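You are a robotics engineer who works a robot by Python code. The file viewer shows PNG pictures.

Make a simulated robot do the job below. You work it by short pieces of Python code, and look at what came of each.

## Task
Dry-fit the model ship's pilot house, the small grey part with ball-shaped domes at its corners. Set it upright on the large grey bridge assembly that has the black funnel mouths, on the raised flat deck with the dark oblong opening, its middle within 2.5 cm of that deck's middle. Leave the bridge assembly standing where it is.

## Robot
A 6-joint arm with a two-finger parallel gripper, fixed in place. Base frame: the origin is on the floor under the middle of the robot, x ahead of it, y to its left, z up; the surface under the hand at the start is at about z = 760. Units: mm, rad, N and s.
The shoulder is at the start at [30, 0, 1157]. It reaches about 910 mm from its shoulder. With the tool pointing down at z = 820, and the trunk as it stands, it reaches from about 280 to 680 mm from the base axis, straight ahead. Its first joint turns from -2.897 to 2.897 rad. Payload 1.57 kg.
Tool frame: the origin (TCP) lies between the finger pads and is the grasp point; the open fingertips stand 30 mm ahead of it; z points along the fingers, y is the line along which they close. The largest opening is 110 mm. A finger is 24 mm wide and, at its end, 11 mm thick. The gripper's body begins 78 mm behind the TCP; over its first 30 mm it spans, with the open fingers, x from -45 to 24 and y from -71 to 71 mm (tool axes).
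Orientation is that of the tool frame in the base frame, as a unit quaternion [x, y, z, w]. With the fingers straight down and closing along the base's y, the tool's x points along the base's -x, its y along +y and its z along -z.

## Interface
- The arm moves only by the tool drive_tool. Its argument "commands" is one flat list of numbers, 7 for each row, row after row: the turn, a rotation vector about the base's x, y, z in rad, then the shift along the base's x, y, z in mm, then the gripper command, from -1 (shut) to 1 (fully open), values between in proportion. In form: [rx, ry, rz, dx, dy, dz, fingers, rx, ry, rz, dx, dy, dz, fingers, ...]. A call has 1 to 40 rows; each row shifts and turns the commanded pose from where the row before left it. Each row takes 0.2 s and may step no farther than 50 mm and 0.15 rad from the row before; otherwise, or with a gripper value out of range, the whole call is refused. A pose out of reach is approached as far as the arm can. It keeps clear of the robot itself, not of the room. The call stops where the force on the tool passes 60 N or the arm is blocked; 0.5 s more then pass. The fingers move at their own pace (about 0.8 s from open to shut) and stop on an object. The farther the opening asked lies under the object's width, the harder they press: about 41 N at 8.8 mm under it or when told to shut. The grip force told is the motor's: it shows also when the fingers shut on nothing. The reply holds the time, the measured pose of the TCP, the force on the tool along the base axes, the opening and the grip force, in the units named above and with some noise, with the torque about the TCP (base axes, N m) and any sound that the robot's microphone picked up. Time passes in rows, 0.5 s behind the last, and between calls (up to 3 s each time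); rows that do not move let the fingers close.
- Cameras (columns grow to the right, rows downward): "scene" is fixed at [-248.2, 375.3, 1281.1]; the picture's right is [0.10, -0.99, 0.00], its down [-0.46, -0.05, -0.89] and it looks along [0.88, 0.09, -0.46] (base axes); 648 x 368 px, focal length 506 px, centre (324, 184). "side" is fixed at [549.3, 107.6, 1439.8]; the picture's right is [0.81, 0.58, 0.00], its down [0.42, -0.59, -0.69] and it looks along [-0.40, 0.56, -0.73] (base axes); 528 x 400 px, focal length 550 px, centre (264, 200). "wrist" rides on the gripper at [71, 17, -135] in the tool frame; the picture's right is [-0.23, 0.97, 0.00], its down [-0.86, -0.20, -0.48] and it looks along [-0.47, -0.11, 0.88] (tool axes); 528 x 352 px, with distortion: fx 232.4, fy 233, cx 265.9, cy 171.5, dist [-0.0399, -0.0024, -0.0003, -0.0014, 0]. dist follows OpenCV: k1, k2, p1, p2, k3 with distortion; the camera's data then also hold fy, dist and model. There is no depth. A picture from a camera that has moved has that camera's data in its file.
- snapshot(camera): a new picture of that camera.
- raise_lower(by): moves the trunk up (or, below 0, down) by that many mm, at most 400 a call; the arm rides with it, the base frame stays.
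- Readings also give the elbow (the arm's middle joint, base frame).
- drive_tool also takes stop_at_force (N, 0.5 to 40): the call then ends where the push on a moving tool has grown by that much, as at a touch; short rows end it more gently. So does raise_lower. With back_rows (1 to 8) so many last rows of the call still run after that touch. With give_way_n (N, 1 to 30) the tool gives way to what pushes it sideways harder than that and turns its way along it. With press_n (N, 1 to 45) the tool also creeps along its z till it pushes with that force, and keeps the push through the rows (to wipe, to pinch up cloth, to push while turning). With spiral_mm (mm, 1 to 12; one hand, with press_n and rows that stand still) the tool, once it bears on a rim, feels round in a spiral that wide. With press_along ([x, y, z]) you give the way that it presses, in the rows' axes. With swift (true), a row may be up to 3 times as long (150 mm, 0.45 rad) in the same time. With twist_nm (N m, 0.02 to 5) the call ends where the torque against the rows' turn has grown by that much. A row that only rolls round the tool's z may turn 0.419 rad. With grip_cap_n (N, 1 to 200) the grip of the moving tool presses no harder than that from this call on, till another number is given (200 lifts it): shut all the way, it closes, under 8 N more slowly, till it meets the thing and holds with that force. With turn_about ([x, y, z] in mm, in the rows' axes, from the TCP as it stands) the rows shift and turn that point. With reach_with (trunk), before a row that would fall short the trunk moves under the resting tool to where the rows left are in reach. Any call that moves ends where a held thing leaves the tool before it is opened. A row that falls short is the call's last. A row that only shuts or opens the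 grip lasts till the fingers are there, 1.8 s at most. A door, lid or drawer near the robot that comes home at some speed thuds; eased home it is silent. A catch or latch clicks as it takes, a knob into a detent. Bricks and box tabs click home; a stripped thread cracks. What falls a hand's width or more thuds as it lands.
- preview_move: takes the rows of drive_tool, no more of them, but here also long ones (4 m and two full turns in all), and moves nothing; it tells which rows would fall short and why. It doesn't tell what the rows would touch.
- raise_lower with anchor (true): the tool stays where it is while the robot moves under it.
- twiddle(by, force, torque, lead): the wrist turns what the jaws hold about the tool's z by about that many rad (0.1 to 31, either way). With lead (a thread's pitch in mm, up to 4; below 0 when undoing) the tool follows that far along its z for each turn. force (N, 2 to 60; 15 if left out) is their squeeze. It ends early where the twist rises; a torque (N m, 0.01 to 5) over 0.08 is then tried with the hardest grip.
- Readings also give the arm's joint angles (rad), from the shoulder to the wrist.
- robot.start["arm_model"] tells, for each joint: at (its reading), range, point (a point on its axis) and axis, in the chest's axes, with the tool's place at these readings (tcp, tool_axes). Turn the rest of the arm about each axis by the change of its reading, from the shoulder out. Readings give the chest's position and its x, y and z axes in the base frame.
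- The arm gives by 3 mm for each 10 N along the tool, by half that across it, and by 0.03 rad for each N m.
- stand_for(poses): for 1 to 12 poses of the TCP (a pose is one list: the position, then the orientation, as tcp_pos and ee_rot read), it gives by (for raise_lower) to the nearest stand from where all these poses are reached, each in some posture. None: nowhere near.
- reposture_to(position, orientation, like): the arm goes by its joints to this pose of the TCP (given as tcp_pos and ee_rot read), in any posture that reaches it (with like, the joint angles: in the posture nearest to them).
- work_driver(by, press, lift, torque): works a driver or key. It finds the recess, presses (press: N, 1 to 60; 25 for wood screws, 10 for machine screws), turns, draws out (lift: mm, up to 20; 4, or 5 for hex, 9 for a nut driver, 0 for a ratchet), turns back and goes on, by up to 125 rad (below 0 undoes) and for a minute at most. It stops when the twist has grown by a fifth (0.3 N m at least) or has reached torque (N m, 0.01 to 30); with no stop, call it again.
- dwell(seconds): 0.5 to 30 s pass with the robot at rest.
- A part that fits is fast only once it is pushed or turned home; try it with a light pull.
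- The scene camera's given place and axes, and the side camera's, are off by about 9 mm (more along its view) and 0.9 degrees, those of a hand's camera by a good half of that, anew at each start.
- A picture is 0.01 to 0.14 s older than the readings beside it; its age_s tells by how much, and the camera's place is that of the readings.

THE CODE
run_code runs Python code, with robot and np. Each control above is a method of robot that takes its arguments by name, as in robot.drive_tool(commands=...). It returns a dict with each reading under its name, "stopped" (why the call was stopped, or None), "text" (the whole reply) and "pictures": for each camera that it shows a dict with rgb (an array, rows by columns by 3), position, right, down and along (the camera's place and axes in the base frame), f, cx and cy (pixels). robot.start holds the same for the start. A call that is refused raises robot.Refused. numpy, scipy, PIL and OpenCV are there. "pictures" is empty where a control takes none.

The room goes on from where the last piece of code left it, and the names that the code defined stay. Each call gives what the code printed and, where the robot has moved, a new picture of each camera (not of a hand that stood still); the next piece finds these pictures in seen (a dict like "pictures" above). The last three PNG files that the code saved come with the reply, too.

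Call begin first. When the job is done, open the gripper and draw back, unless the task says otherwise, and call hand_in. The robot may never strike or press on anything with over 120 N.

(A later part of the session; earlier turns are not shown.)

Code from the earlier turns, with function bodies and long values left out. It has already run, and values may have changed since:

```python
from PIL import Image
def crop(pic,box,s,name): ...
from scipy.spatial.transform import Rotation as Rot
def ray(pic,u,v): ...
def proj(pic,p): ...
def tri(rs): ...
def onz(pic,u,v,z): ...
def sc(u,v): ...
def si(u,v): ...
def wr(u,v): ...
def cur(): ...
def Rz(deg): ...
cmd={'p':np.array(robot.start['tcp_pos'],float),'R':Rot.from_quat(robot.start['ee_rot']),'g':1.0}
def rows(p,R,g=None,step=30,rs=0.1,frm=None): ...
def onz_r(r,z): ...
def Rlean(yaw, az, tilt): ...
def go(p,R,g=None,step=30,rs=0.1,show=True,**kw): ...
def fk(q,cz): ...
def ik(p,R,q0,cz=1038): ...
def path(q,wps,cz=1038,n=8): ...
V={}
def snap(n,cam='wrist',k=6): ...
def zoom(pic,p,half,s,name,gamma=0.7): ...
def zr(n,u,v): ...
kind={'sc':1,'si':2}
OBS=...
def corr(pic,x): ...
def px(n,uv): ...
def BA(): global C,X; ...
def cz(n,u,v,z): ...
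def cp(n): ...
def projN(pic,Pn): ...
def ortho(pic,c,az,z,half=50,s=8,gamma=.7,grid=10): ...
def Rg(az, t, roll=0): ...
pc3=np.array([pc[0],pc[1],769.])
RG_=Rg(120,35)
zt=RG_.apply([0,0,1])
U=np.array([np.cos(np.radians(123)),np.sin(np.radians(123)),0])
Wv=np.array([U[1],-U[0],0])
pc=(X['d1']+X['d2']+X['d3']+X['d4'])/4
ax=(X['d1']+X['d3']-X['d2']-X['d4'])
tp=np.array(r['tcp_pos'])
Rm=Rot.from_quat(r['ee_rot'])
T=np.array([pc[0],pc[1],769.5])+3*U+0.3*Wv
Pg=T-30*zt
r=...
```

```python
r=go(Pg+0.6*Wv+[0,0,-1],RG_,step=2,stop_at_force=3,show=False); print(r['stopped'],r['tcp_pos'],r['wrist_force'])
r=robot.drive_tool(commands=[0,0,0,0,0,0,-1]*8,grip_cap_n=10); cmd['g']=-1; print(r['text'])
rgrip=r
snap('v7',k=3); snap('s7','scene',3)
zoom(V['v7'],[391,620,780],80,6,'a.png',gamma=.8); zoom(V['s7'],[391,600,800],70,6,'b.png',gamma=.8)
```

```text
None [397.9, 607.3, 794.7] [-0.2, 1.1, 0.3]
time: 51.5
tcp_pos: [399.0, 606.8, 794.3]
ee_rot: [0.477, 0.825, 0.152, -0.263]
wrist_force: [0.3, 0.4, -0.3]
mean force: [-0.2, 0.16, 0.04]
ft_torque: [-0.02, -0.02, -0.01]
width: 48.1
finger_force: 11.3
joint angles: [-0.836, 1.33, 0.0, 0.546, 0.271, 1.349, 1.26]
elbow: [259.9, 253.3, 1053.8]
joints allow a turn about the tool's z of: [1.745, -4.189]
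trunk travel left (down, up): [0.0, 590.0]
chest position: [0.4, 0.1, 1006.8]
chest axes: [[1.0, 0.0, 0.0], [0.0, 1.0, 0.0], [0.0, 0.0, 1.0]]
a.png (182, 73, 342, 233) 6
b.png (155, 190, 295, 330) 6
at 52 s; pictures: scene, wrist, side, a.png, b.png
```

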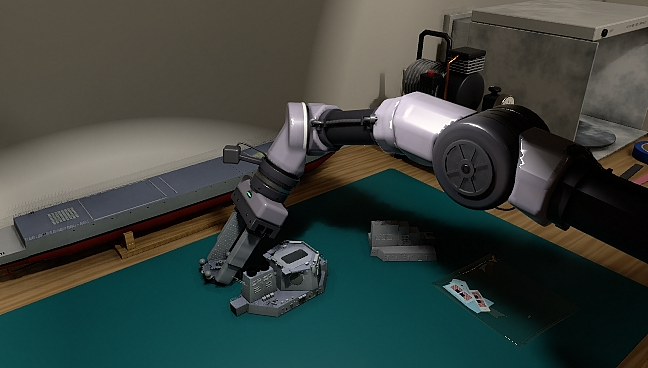

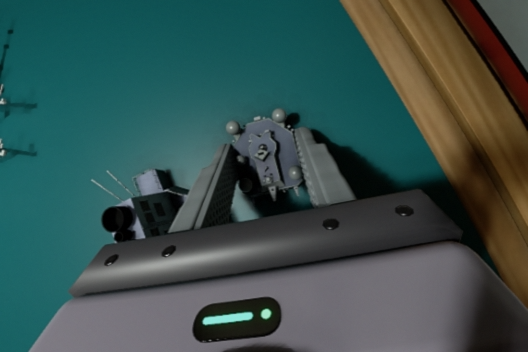

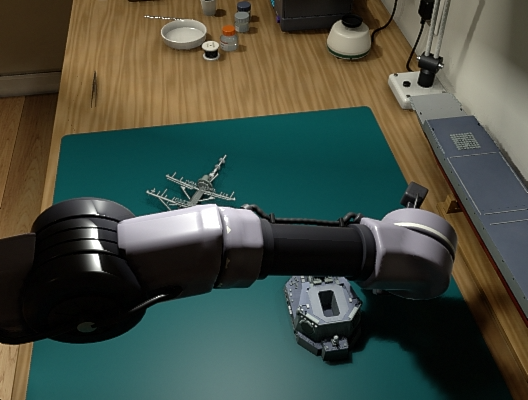

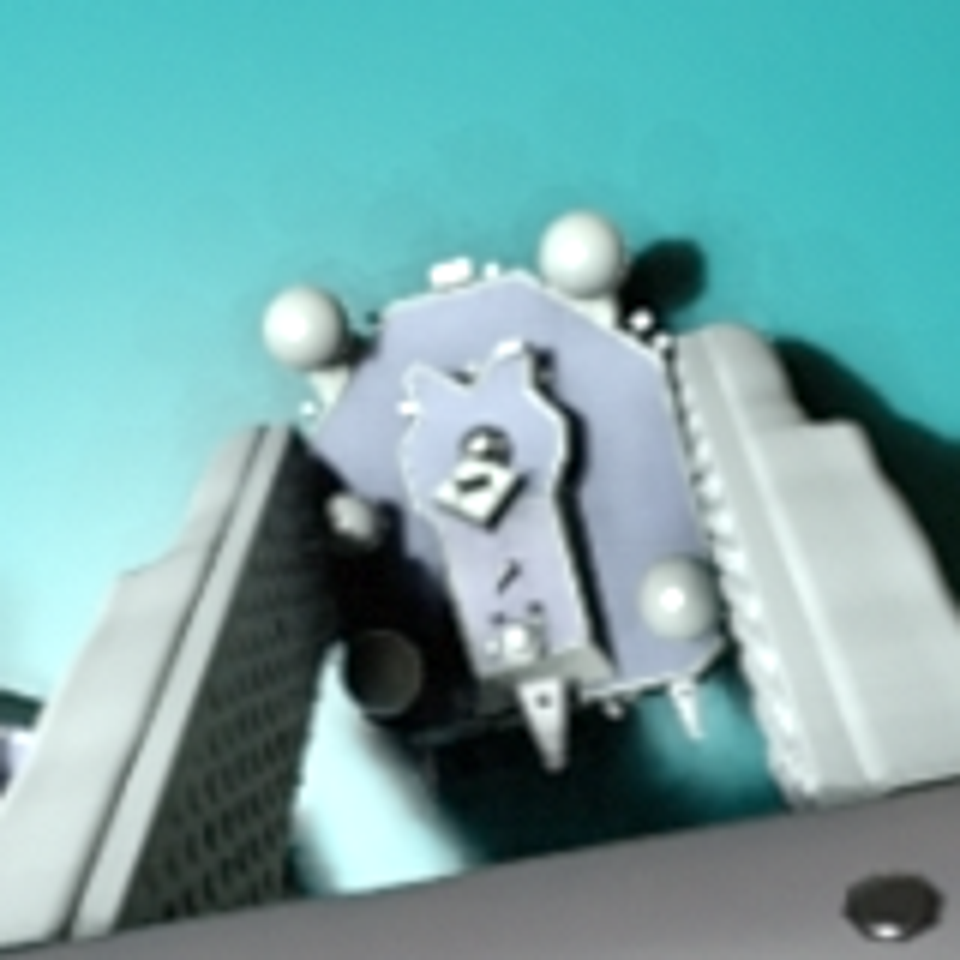

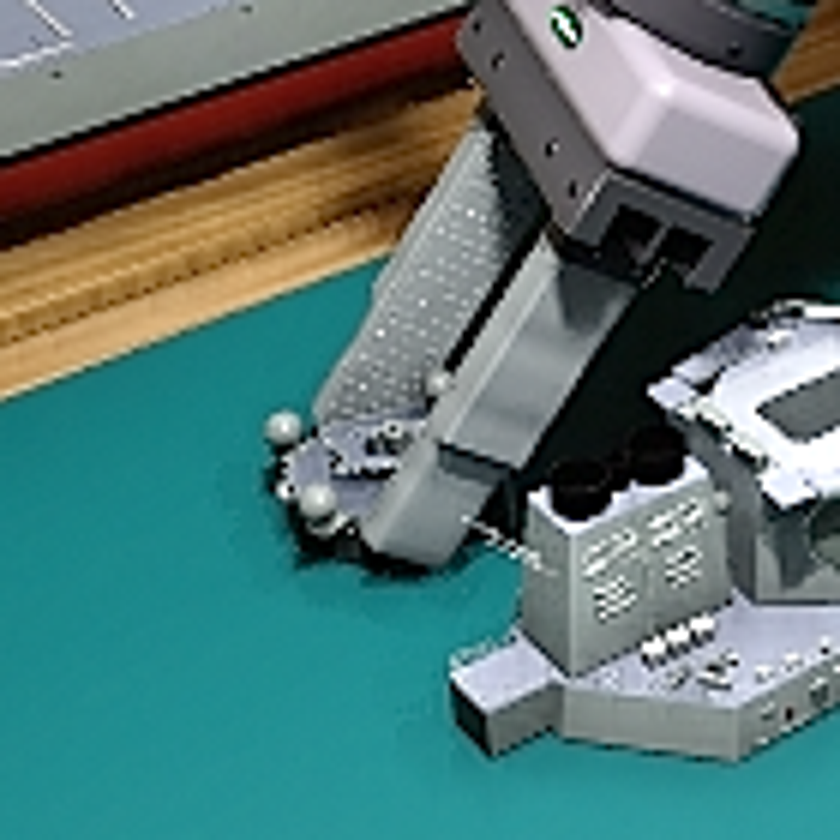

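```python
Pgrip=cmd['p'].copy()
r=go(Pgrip+[0,0,25],RG_,step=4,show=False); print(r['stopped'],r['tcp_pos'],r['wrist_force'],r['width'])
r=go(Pgrip+[0,-10,95],RG_,step=10)
snap('v8',k=3); snap('s8','scene',3)
pn=pc+[0,-10,90]
zoom(V['v8'],pn,80,6,'a.png',gamma=.8); zoom(V['s8'],pn,70,6,'b.png',gamma=.8)
```

```text
None [399.4, 606.5, 819.1] [-0.2, 0.7, -0.5] 48.1
time: 55.2
tcp_pos: [399.5, 595.8, 890.6]
ee_rot: [0.477, 0.825, 0.151, -0.263]
wrist_force: [-0.2, -0.6, -0.3]
ft_torque: [-0.01, -0.05, 0.01]
width: 48.1
finger_force: 10.1
joint angles: [-0.824, 1.157, 0.0, 0.6, 0.195, 1.477, 1.281]
elbow: [252.9, 240.2, 1112.3]
joints allow a turn about the tool's z of: [1.571, -4.189]
trunk travel left (down, up): [0.0, 590.0]
chest position: [0.3, -0.0, 1006.8]
chest axes: [[1.0, 0.0, 0.0001], [0.0, 1.0, 0.0001], [-0.0001, -0.0001, 1.0]]
a.png (181, 72, 341, 232) 6
b.png (144, 150, 284, 290) 6
at 55 s; pictures: scene, wrist, side, a.png, b.png
```

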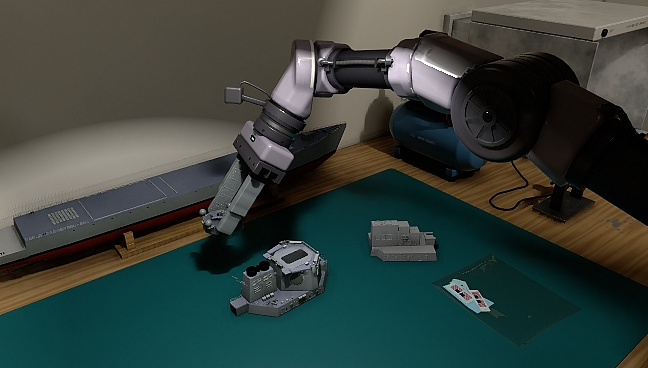

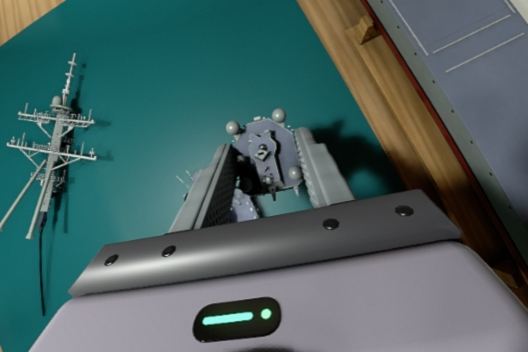

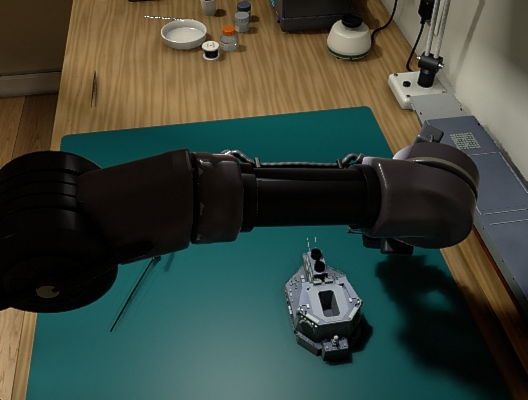

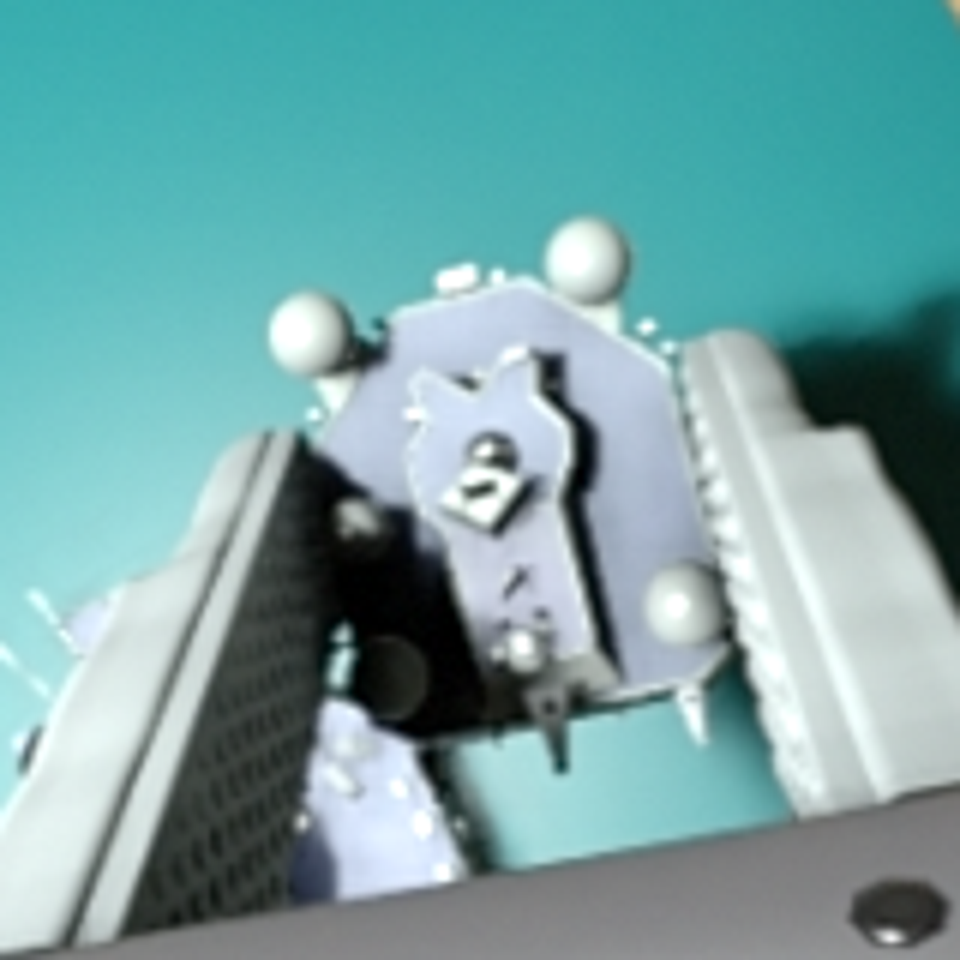

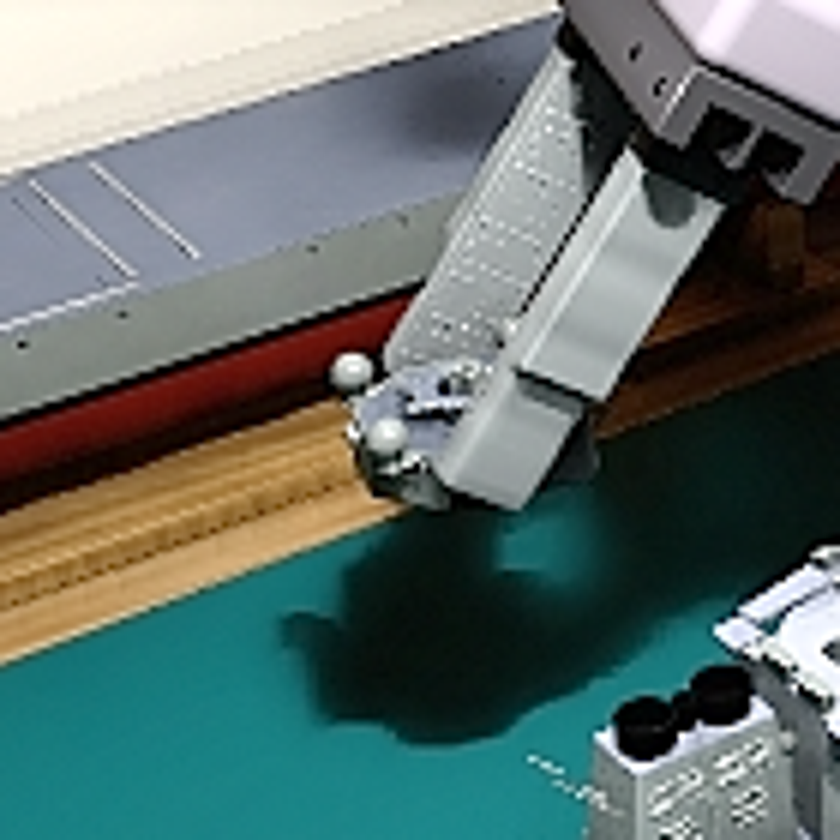

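```python
def Rv(d): return Rot.from_rotvec([0,0,np.radians(d)])
off=pc+0.7*Wv-np.array(rgrip['tcp_pos']); off[2]=0
dc=(X['ha']+X['hb'])/2; Sx=np.array([np.cos(np.radians(135.5)),np.sin(np.radians(135.5)),0]); Wd=np.array([Sx[1],-Sx[0],0])
turn=315.5-123.3
tgt=dc-3.5*Sx
Pp=tgt-Rv(turn).apply(off); Pp[2]=rgrip['tcp_pos'][2]+dc[2]-761
RP=Rv(turn)*RG_
print(dc,tgt,Pp)
q=np.array(r['joint angles'])
wps=[([310,400,890],Rv(20)*RG_),([300,385,890],Rv(65)*RG_),([300,385,890],Rv(110)*RG_),([300,385,890],Rv(150)*RG_),([310,400,890],RP),(Pp+[0,0,40],RP),(Pp,RP)]
path(q,wps,cz=1047)
c=[];f=dict(cmd)
for p,R in wps:
    c+=rows(p,R,step=100,rs=0.4,frm=f); f=dict(p=np.array(p,float),R=R,g=-1)
print(robot.preview_move(commands=c)['text'])
```

```text
[383.8 494.  813.2] [386.3 491.6 813.2] [375.7 502.9 846.5]
[310, 400, 890] [-0.68  0.69  0.    1.68  0.37  1.22  0.59] 0.0 elbow [ 222.9  154.9 1289. ] wrist [ 416.7  310.4 1089.1]
[300, 385, 890] [-0.77  0.88  0.    1.3  -0.18  1.77 -0.  ] 0.0 elbow [ 236.8  200.9 1238.7] wrist [ 438.8  397.1 1089.1]
[300, 385, 890] [-0.94  1.    0.    1.04 -0.69  2.11 -0.66] 0.0 elbow [ 213.3  250.5 1200.6] wrist [ 389.6  491.7 1089.1]
[300, 385, 890] [-1.1   0.94  0.    1.18 -0.89  1.93 -1.03] 0.0 elbow [ 167.3  266.1 1220.9] wrist [ 300.   524.3 1089.1]
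[310, 400, 890] [-1.22  0.79  0.    1.48 -0.99  1.48 -1.23] 0.0 elbow [ 124.   252.9 1263.7] wrist [ 216.4  503.2 1089.1]
[375.7 502.9 886.5] [-1.18  1.26  0.    0.53 -1.21  2.   -1.75] 0.0 elbow [ 160.5  313.  1117.4] wrist [ 282.2  606.1 1085.7]
[375.7 502.9 846.5] [-1.18  1.31  0.    0.55 -1.16  1.92 -1.67] 0.0 elbow [ 161.7  315.9 1100.3] wrist [ 282.2  606.1 1045.7]
every row is in reach
at 55 s; pictures: scene, wrist, side
```

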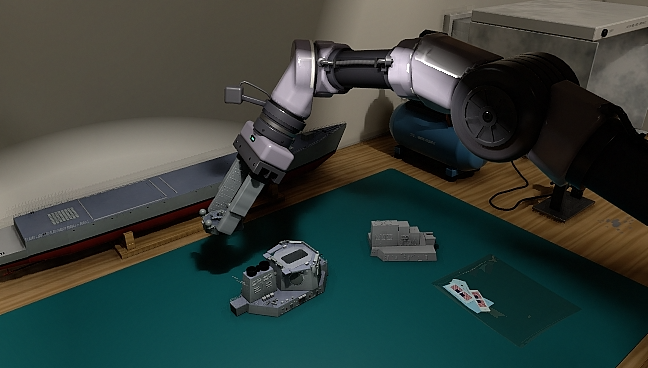

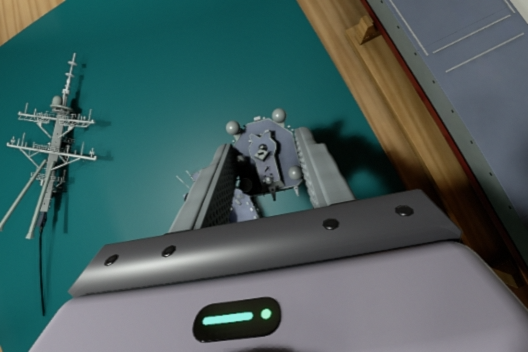

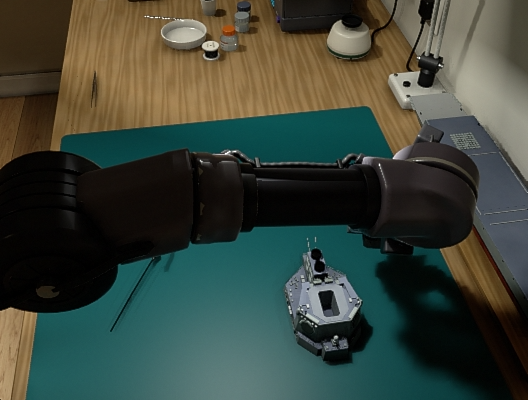

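```python
for p,R in wps[:5]:
    r=go(p,R,step=15,rs=0.06,show=False); print(r['stopped'],r['tcp_pos'],r['width'],r['joint angles'],r['elbow'])
    if r['stopped']: break
print(r['text'])
snap('v9',k=5); snap('s9','scene',4); snap('i9','side',4)
zoom(V['v9'],np.array(r['tcp_pos'])+[10,-10,-10],80,6,'a.png',gamma=.8); zoom(V['s9'],np.array(r['tcp_pos'])+[10,-10,-10],50,8,'b.png',gamma=.8); zoom(V['i9'],np.array(r['tcp_pos'])+[10,-10,-10],50,8,'c.png',gamma=.8)
```

```text
None [309.4, 400.8, 891.3] 48.1 [-0.674, 0.618, 0.0, 1.651, 0.314, 1.316, 0.623] [206.3, 141.7, 1266.5]
None [300.3, 384.5, 891.7] 48.1 [-0.768, 0.817, 0.0, 1.269, -0.23, 1.883, -0.017] [230.3, 188.8, 1214.4]
None [300.7, 384.5, 891.7] 48.1 [-0.935, 0.96, 0.0, 0.993, -0.777, 2.267, -0.754] [209.8, 239.8, 1173.0]
None [300.6, 384.1, 891.9] 48.1 [-1.091, 0.887, 0.0, 1.134, -0.962, 2.066, -1.122] [163.5, 254.6, 1196.8]
None [309.8, 399.9, 891.5] 48.1 [-1.216, 0.728, 0.0, 1.443, -1.023, 1.585, -1.319] [117.2, 239.8, 1240.5]
time: 70.8
tcp_pos: [309.8, 399.9, 891.5]
ee_rot: [0.87, -0.389, 0.277, 0.124]
wrist_force: [-0.6, 0.3, 0.0]
ft_torque: [0.01, 0.03, -0.04]
width: 48.1
finger_force: 10.8
joint angles: [-1.216, 0.728, 0.0, 1.443, -1.023, 1.585, -1.319]
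elbow: [117.2, 239.8, 1240.5]
joints allow a turn about the tool's z of: [4.189, -1.571]
trunk travel left (down, up): [0.0, 590.0]
chest position: [0.5, 0.2, 1006.8]
chest axes: [[1.0, 0.0, -0.0002], [0.0, 1.0, -0.0002], [0.0002, 0.0002, 1.0]]
a.png (184, 74, 344, 234) 6
b.png (306, 202, 406, 302) 8
c.png (195, 249, 295, 349) 8
at 71 s; pictures: scene, wrist, side, a.png, b.png, c.png
```

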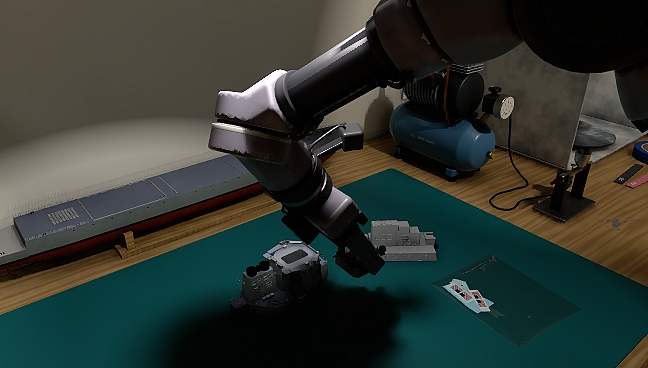

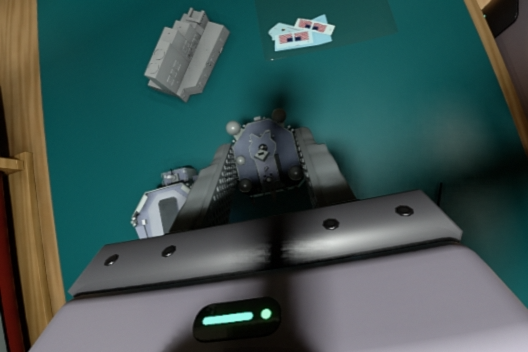

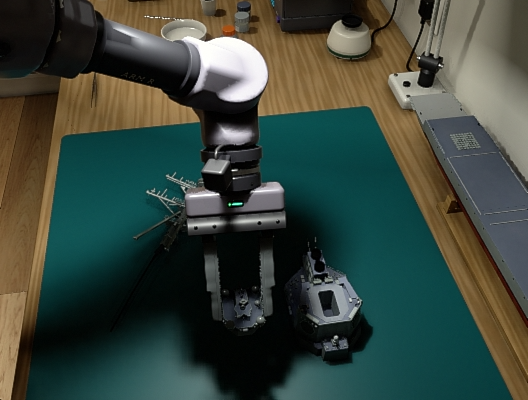

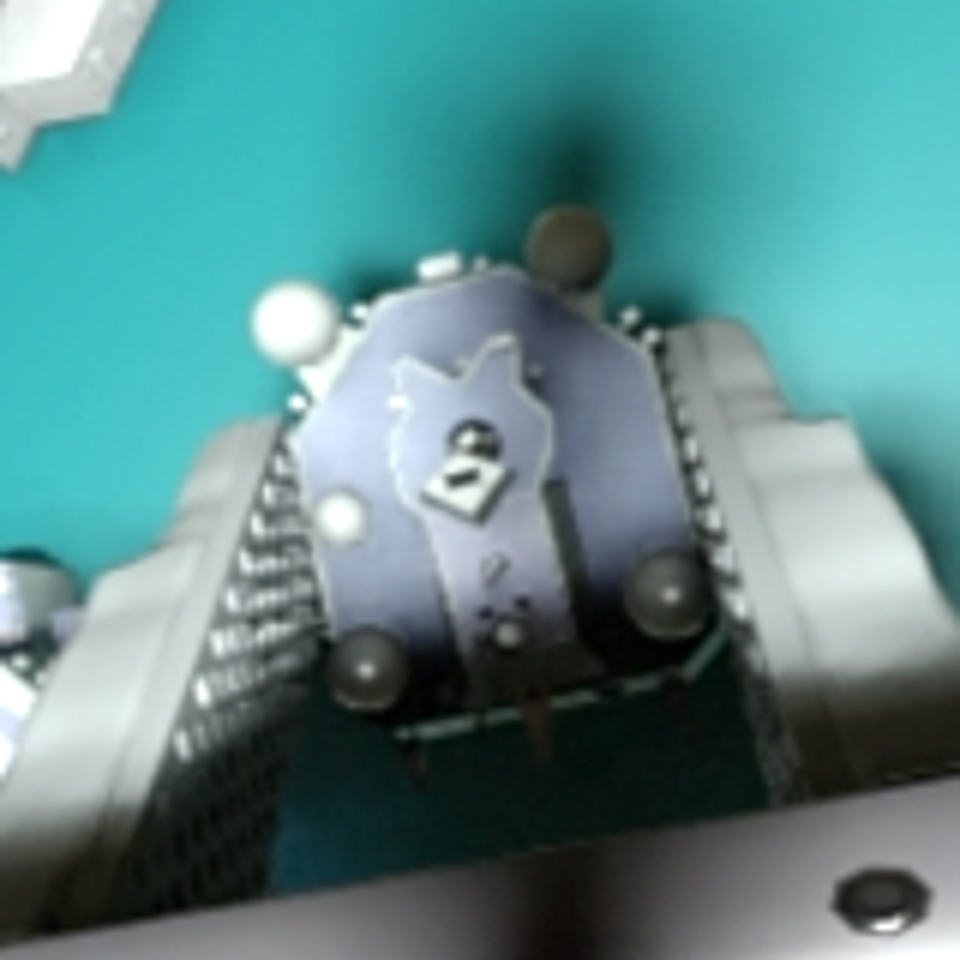

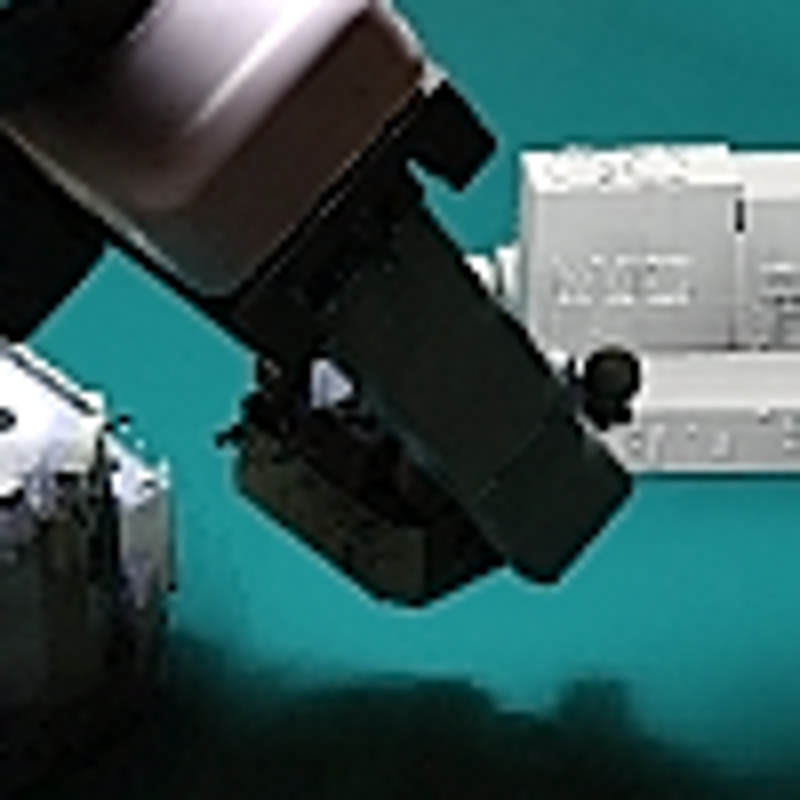

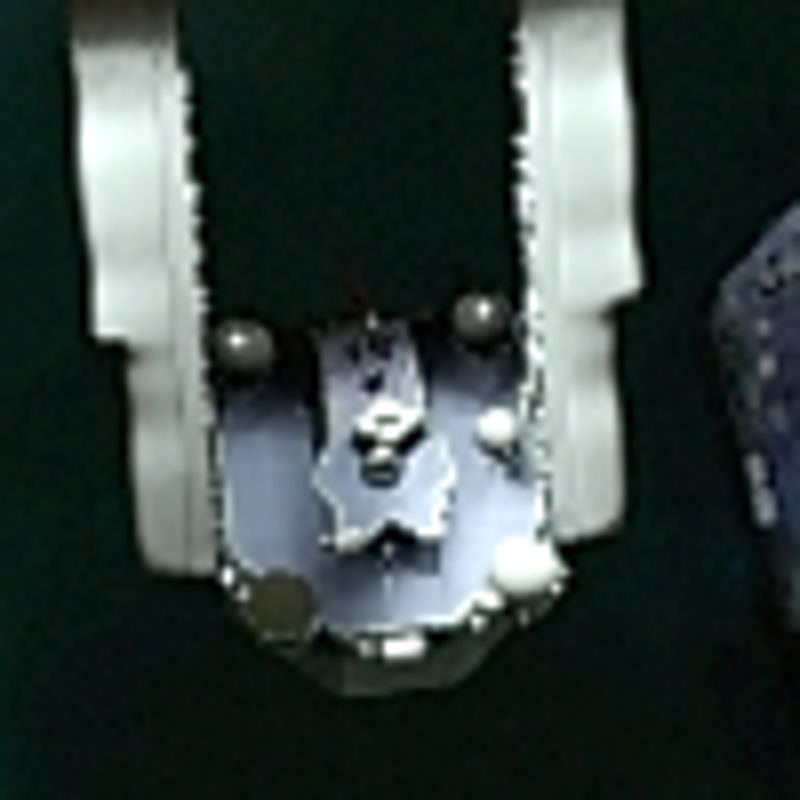

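```python
r=robot.raise_lower(by=45,anchor=True); print(r['stopped'],r['tcp_pos'],r['chest position'])
r=go(Pp+[0,0,35],RP,step=10,stop_at_force=4); print(cmd['p'])
snap('v10',k=6); snap('s10','scene',6); snap('i10','side',6)
c0=dc+[0,0,25]
zoom(V['v10'],c0,80,6,'a.png',gamma=.7); zoom(V['s10'],c0,55,8,'b.png',gamma=.7); zoom(V['i10'],c0,55,8,'c.png',gamma=.7)
```

```text
None [309.9, 399.6, 891.4] [-0.4, -0.1, 1050.6]
time: 77.4
tcp_pos: [375.9, 503.5, 882.9]
ee_rot: [0.87, -0.389, 0.276, 0.124]
wrist_force: [0.2, 0.4, 1.3]
ft_torque: [-0.03, 0.02, -0.06]
width: 48.3
finger_force: 11.0
joint angles: [-1.176, 1.295, 0.0, 0.48, -1.223, 2.025, -1.765]
elbow: [158.3, 312.8, 1109.1]
joints allow a turn about the tool's z of: [4.712, -1.222]
trunk travel left (down, up): [-45.0, 545.0]
chest position: [-0.3, 0.0, 1050.6]
chest axes: [[1.0, 0.0, -0.0001], [0.0, 1.0, -0.0001], [0.0001, 0.0001, 1.0]]
[375.7 502.9 881.5]
a.png (191, 83, 351, 243) 6
b.png (234, 192, 344, 302) 8
c.png (277, 232, 387, 342) 8
at 77 s; pictures: scene, wrist, side, a.png, b.png, c.png
```

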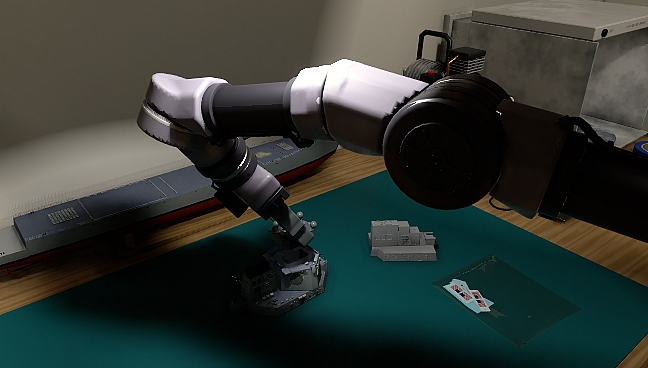

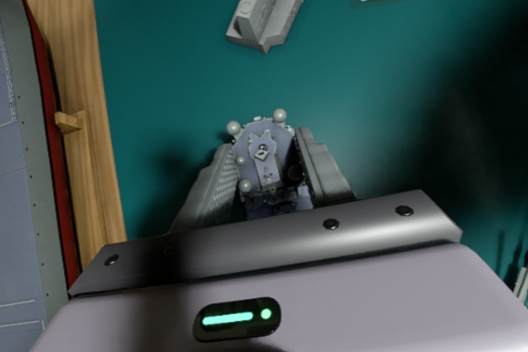

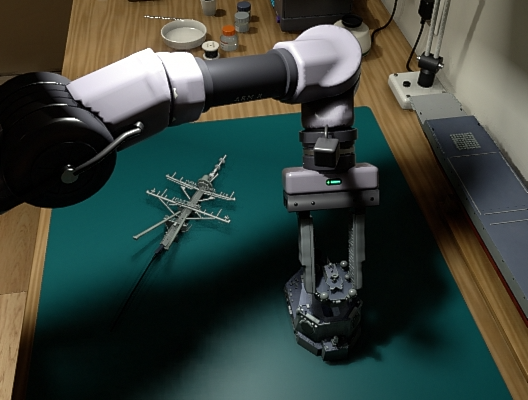

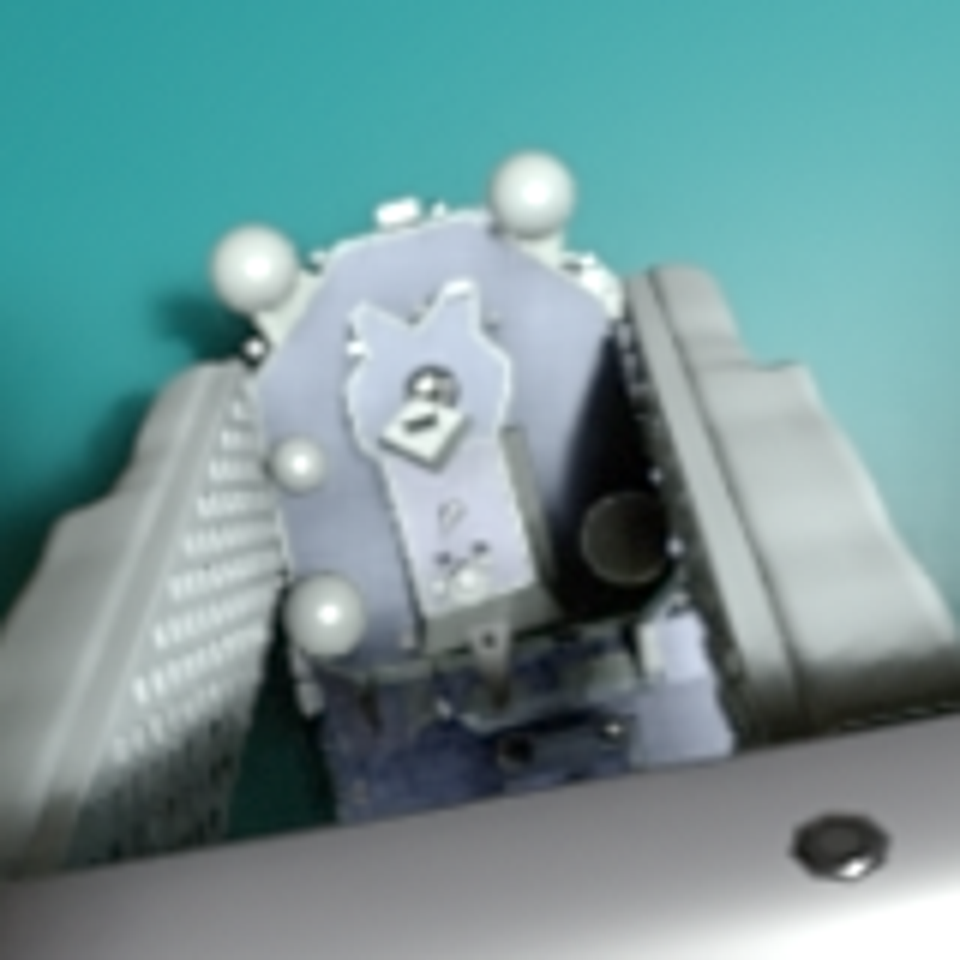

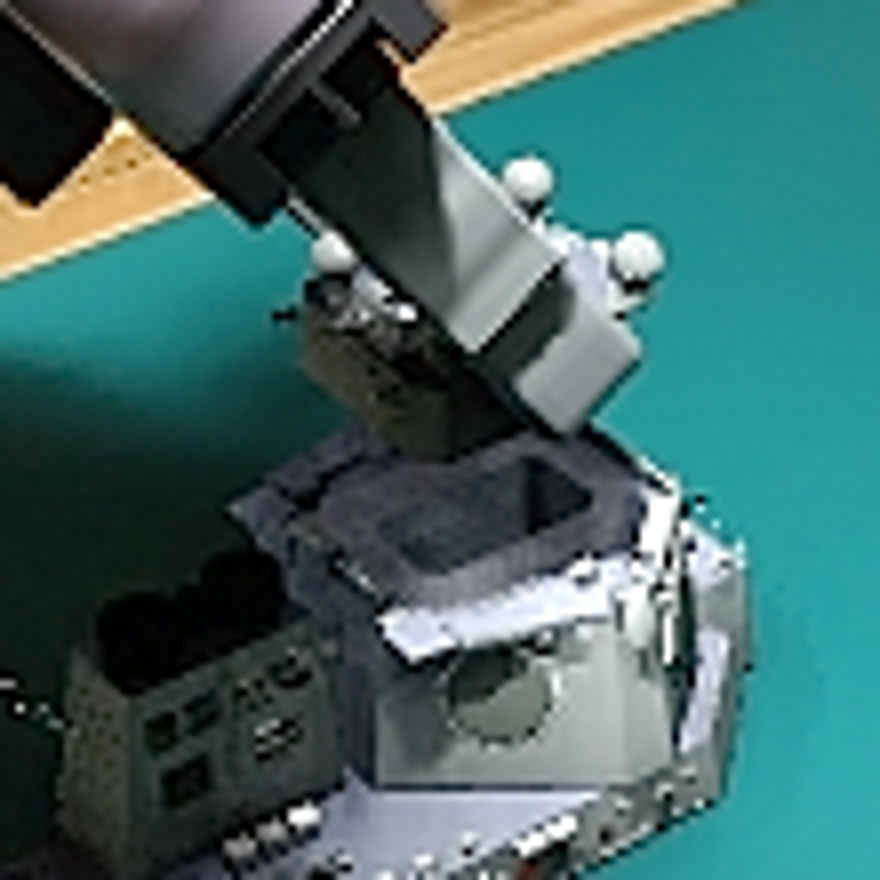

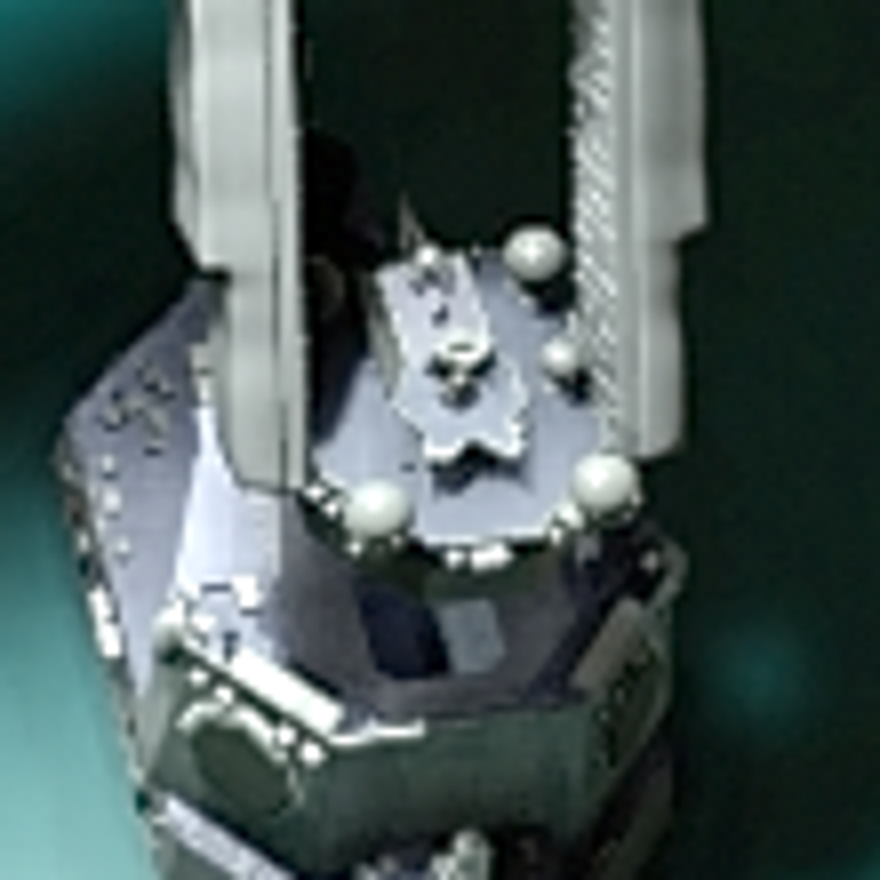

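```python
kind.update(s10=1,i10=2)
def cr(n,u,v): return ray(cp(n),*px(n,(u,v)))
def deck(p): return np.array([(p-dc)@Sx,(p-dc)@Wd,p[2]-dc[2]])
for k,a,b,w in [('d1',(527,181),(606,485),(255,268)),('d3',(637,258),(377,510),(533,193)),('d2',(335,252),(533,253),(325,614))]:
    p,e=tri([cr('s10',*a),cr('i10',*b)]); p2,e2=tri([cr('s10',*a),cr('i10',*b),cr('v10',*w)])
    pred=np.array(r['tcp_pos'])+Rv(turn).apply(X[k]+0.7*Wv-rgrip['tcp_pos'])
    print(k,deck(p),e,deck(p2),e2,'pred',deck(pred))
p,e=tri([sc2 for sc2 in (cr('sc',657,188),cr('si',355,472))]); print('hole by fixed cams',deck(p),e)
Image.fromarray(np.hstack([ortho(cp('sc'),dc,135.5,dc[2],half=50,s=7),ortho(cp('si'),dc,135.5,dc[2],half=50,s=7)])).save('c.png')
```

```text
d1 [-25.4  17.8  57.3] [0.7, 0.7] [-26.1  18.2  57.6] [1.1, 0.9, 1.2] pred [-25.5  18.5  60.1]
d3 [-24.1 -18.4  57.5] [0.6, 0.6] [-25.  -17.8  57.8] [1.1, 1.0, 1.4] pred [-24.8 -17.1  60.4]
d2 [19.  18.3 58.6] [0.6, 0.6] [18.3 19.2 58.6] [1.0, 1.1, 1.4] pred [18.6 19.2 59.6]
hole by fixed cams [-0.2  0.  -0.5] [0.1, 0.1]
at 77 s; pictures: c.png
```

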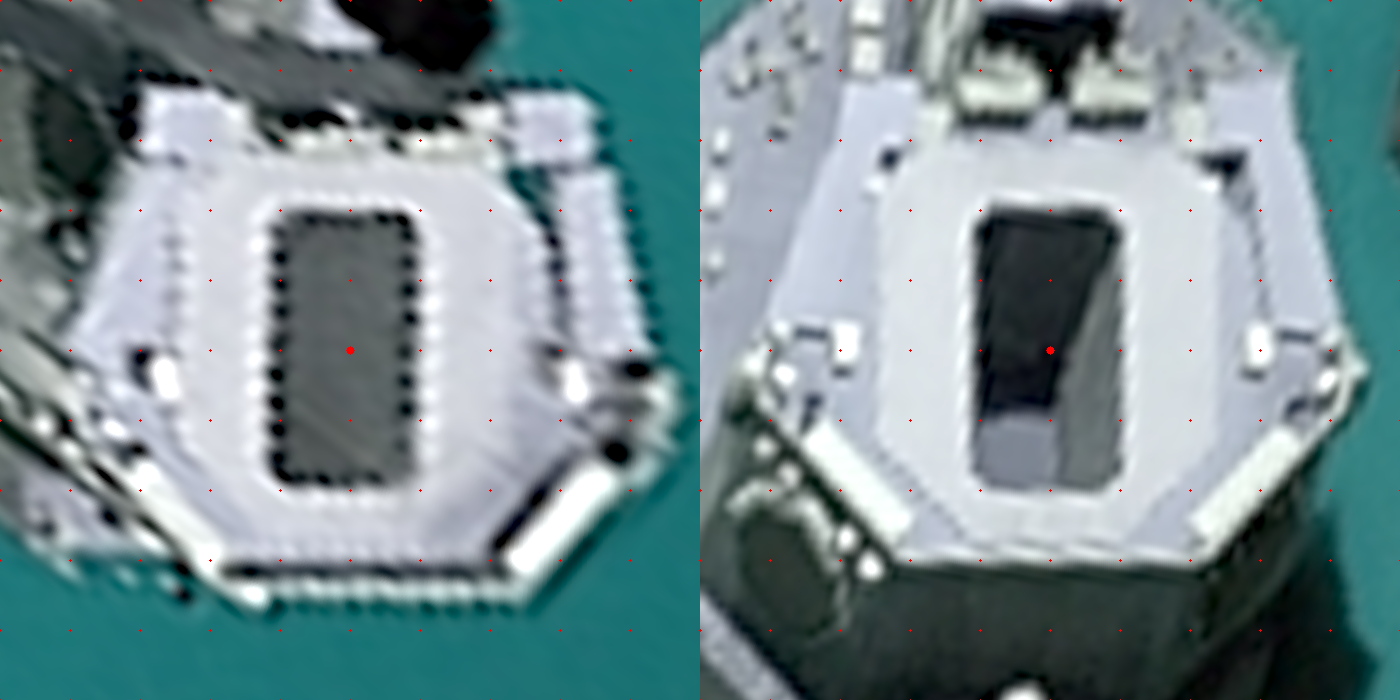

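```python
Ph=cmd['p']+0.4*Sx
r=go(Ph-[0,0,26],RP,step=4,stop_at_force=3,show=False); print(r['stopped'],r['tcp_pos'],r['wrist_force'])
f0=robot.dwell(seconds=1.5); print(f0['mean force'],f0['tcp_pos'])
if r['stopped'] is None:
    r=go(Ph-[0,0,38],RP,step=0.6,stop_at_force=2); print(cmd['p'])
f1=robot.dwell(seconds=1.5); print(f1['mean force'],f1['tcp_pos'])
snap('v11',k=4); snap('s11','scene',6); snap('i11','side',6); kind.update(s11=1,i11=2)
c0=dc+[0,0,10]
zoom(V['v11'],c0,80,6,'a.png',gamma=.7); zoom(V['s11'],c0,50,9,'b.png',gamma=.7); zoom(V['i11'],c0,50,9,'c.png',gamma=.7)
```

```text
None [377.1, 501.5, 856.3] [0.1, -0.4, 0.1]
[-0.17, 0.21, -0.07] [377.1, 501.6, 856.4]
time: 84.3
tcp_pos: [376.7, 502.9, 850.1]
ee_rot: [0.87, -0.388, 0.278, 0.123]
wrist_force: [0.2, -0.6, -0.5]
ft_torque: [0.03, 0.04, 0.02]
width: 48.3
finger_force: 10.7
joint angles: [-1.176, 1.337, 0.0, 0.499, -1.183, 1.95, -1.691]
elbow: [165.3, 316.6, 1096.1]
joints allow a turn about the tool's z of: [4.712, -1.222]
trunk travel left (down, up): [-44.0, 546.0]
chest position: [-0.4, -0.1, 1050.6]
chest axes: [[1.0, 0.0, 0.0], [0.0, 1.0, 0.0], [0.0, 0.0, 1.0]]
stopped in row 15: the force on the tool changed by as much as was asked; the commanded pose now lies on the row's line, as far along as the tool got
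[376.7 502.9 850.1]
[-0.18, 0.03, 0.08] [376.7, 502.9, 850.1]
a.png (189, 80, 349, 240) 6
b.png (240, 205, 340, 305) 9
c.png (281, 243, 381, 343) 9
at 86 s; pictures: scene, wrist, side, a.png, b.png, c.png
```

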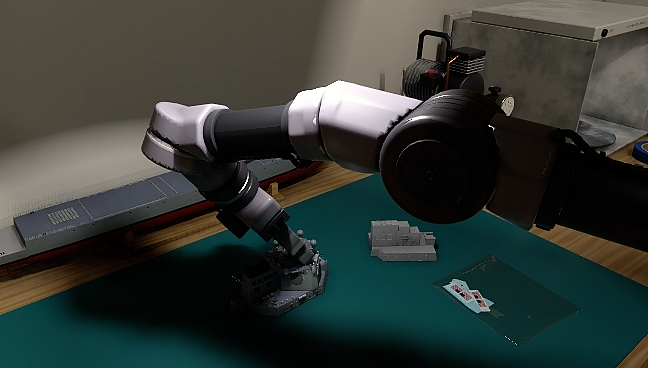

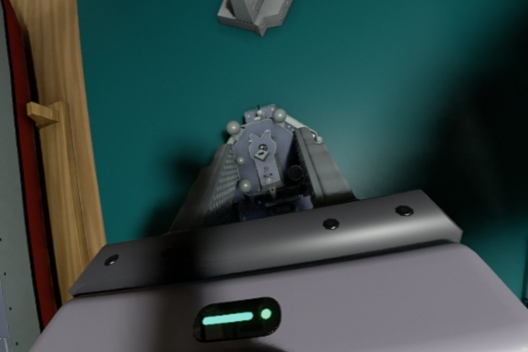

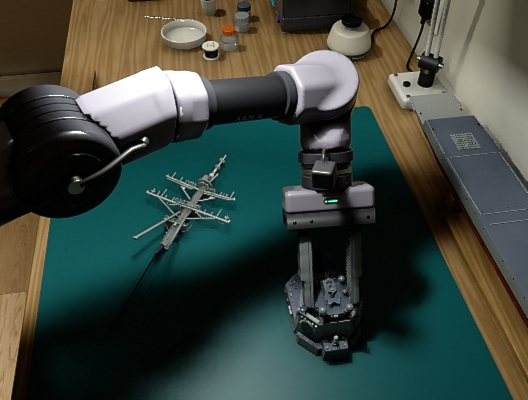

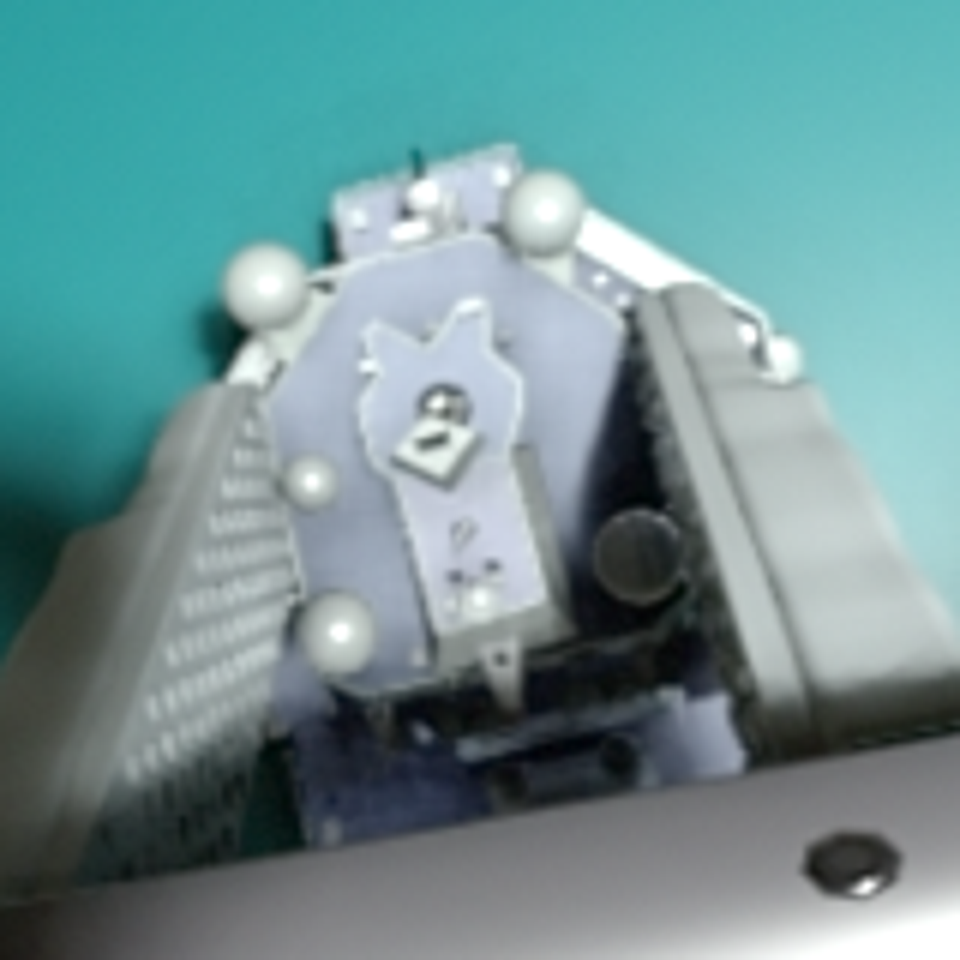

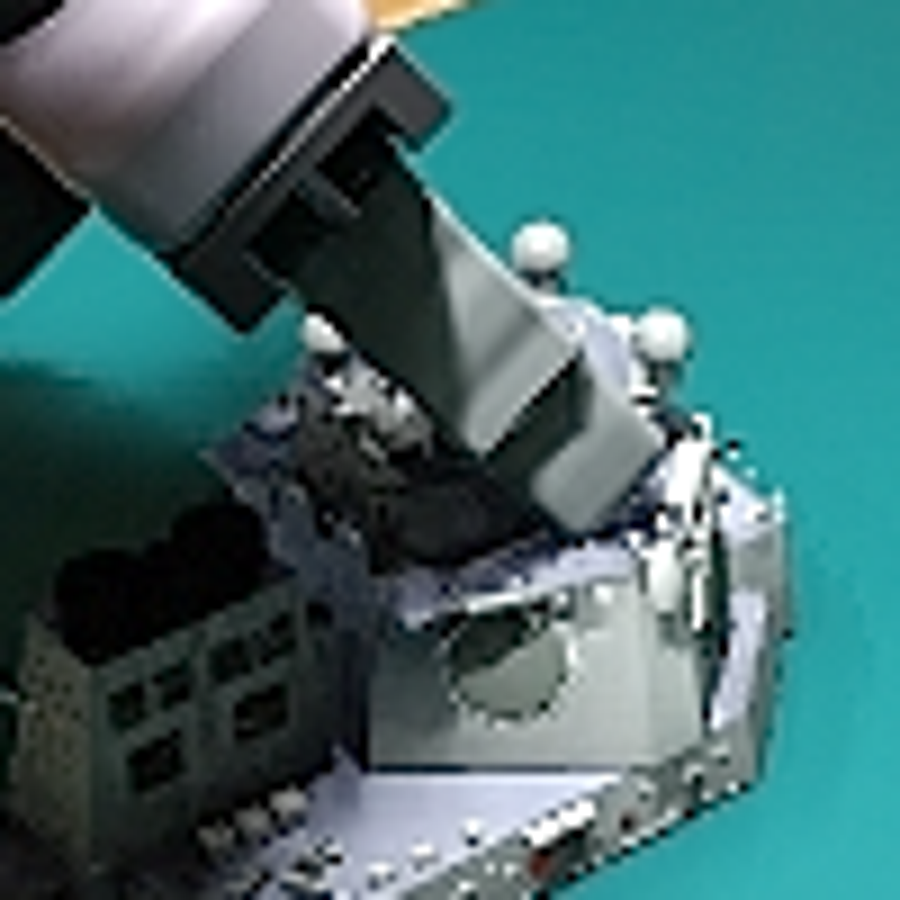

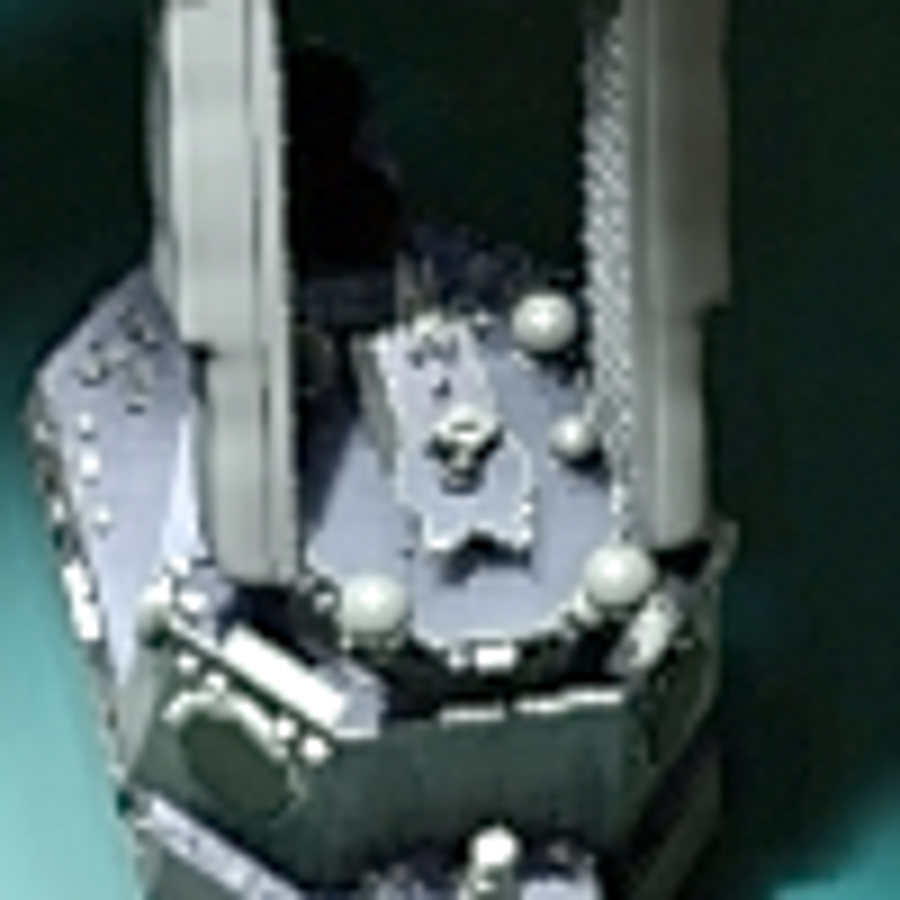

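```python
for i in range(10):
    r=robot.drive_tool(commands=[0,0,0,0,0,-0.5,-1]+[0,0,0,0,0,0,-1]*6); cmd['p']=cmd['p']+[0,0,-0.5]
    print(r['stopped'],r['tcp_pos'],r.get('mean force'),r['width'])
    if r['stopped'] or r['mean force'][2]>1.2: break
snap('s12','scene',6); snap('i12','side',6); kind.update(s12=1,i12=2)
zoom(V['s12'],c0,50,9,'b.png',gamma=.6); zoom(V['i12'],c0,50,9,'c.png',gamma=.6)
```

```text
None [376.7, 502.9, 850.1] [-0.21, -0.05, 0.27] 48.3
None [376.0, 502.9, 848.8] [-0.11, 0.17, 2.47] 48.3
b.png (240, 205, 340, 305) 9
c.png (281, 243, 381, 343) 9
at 89 s; pictures: scene, wrist, side, b.png, c.png
```

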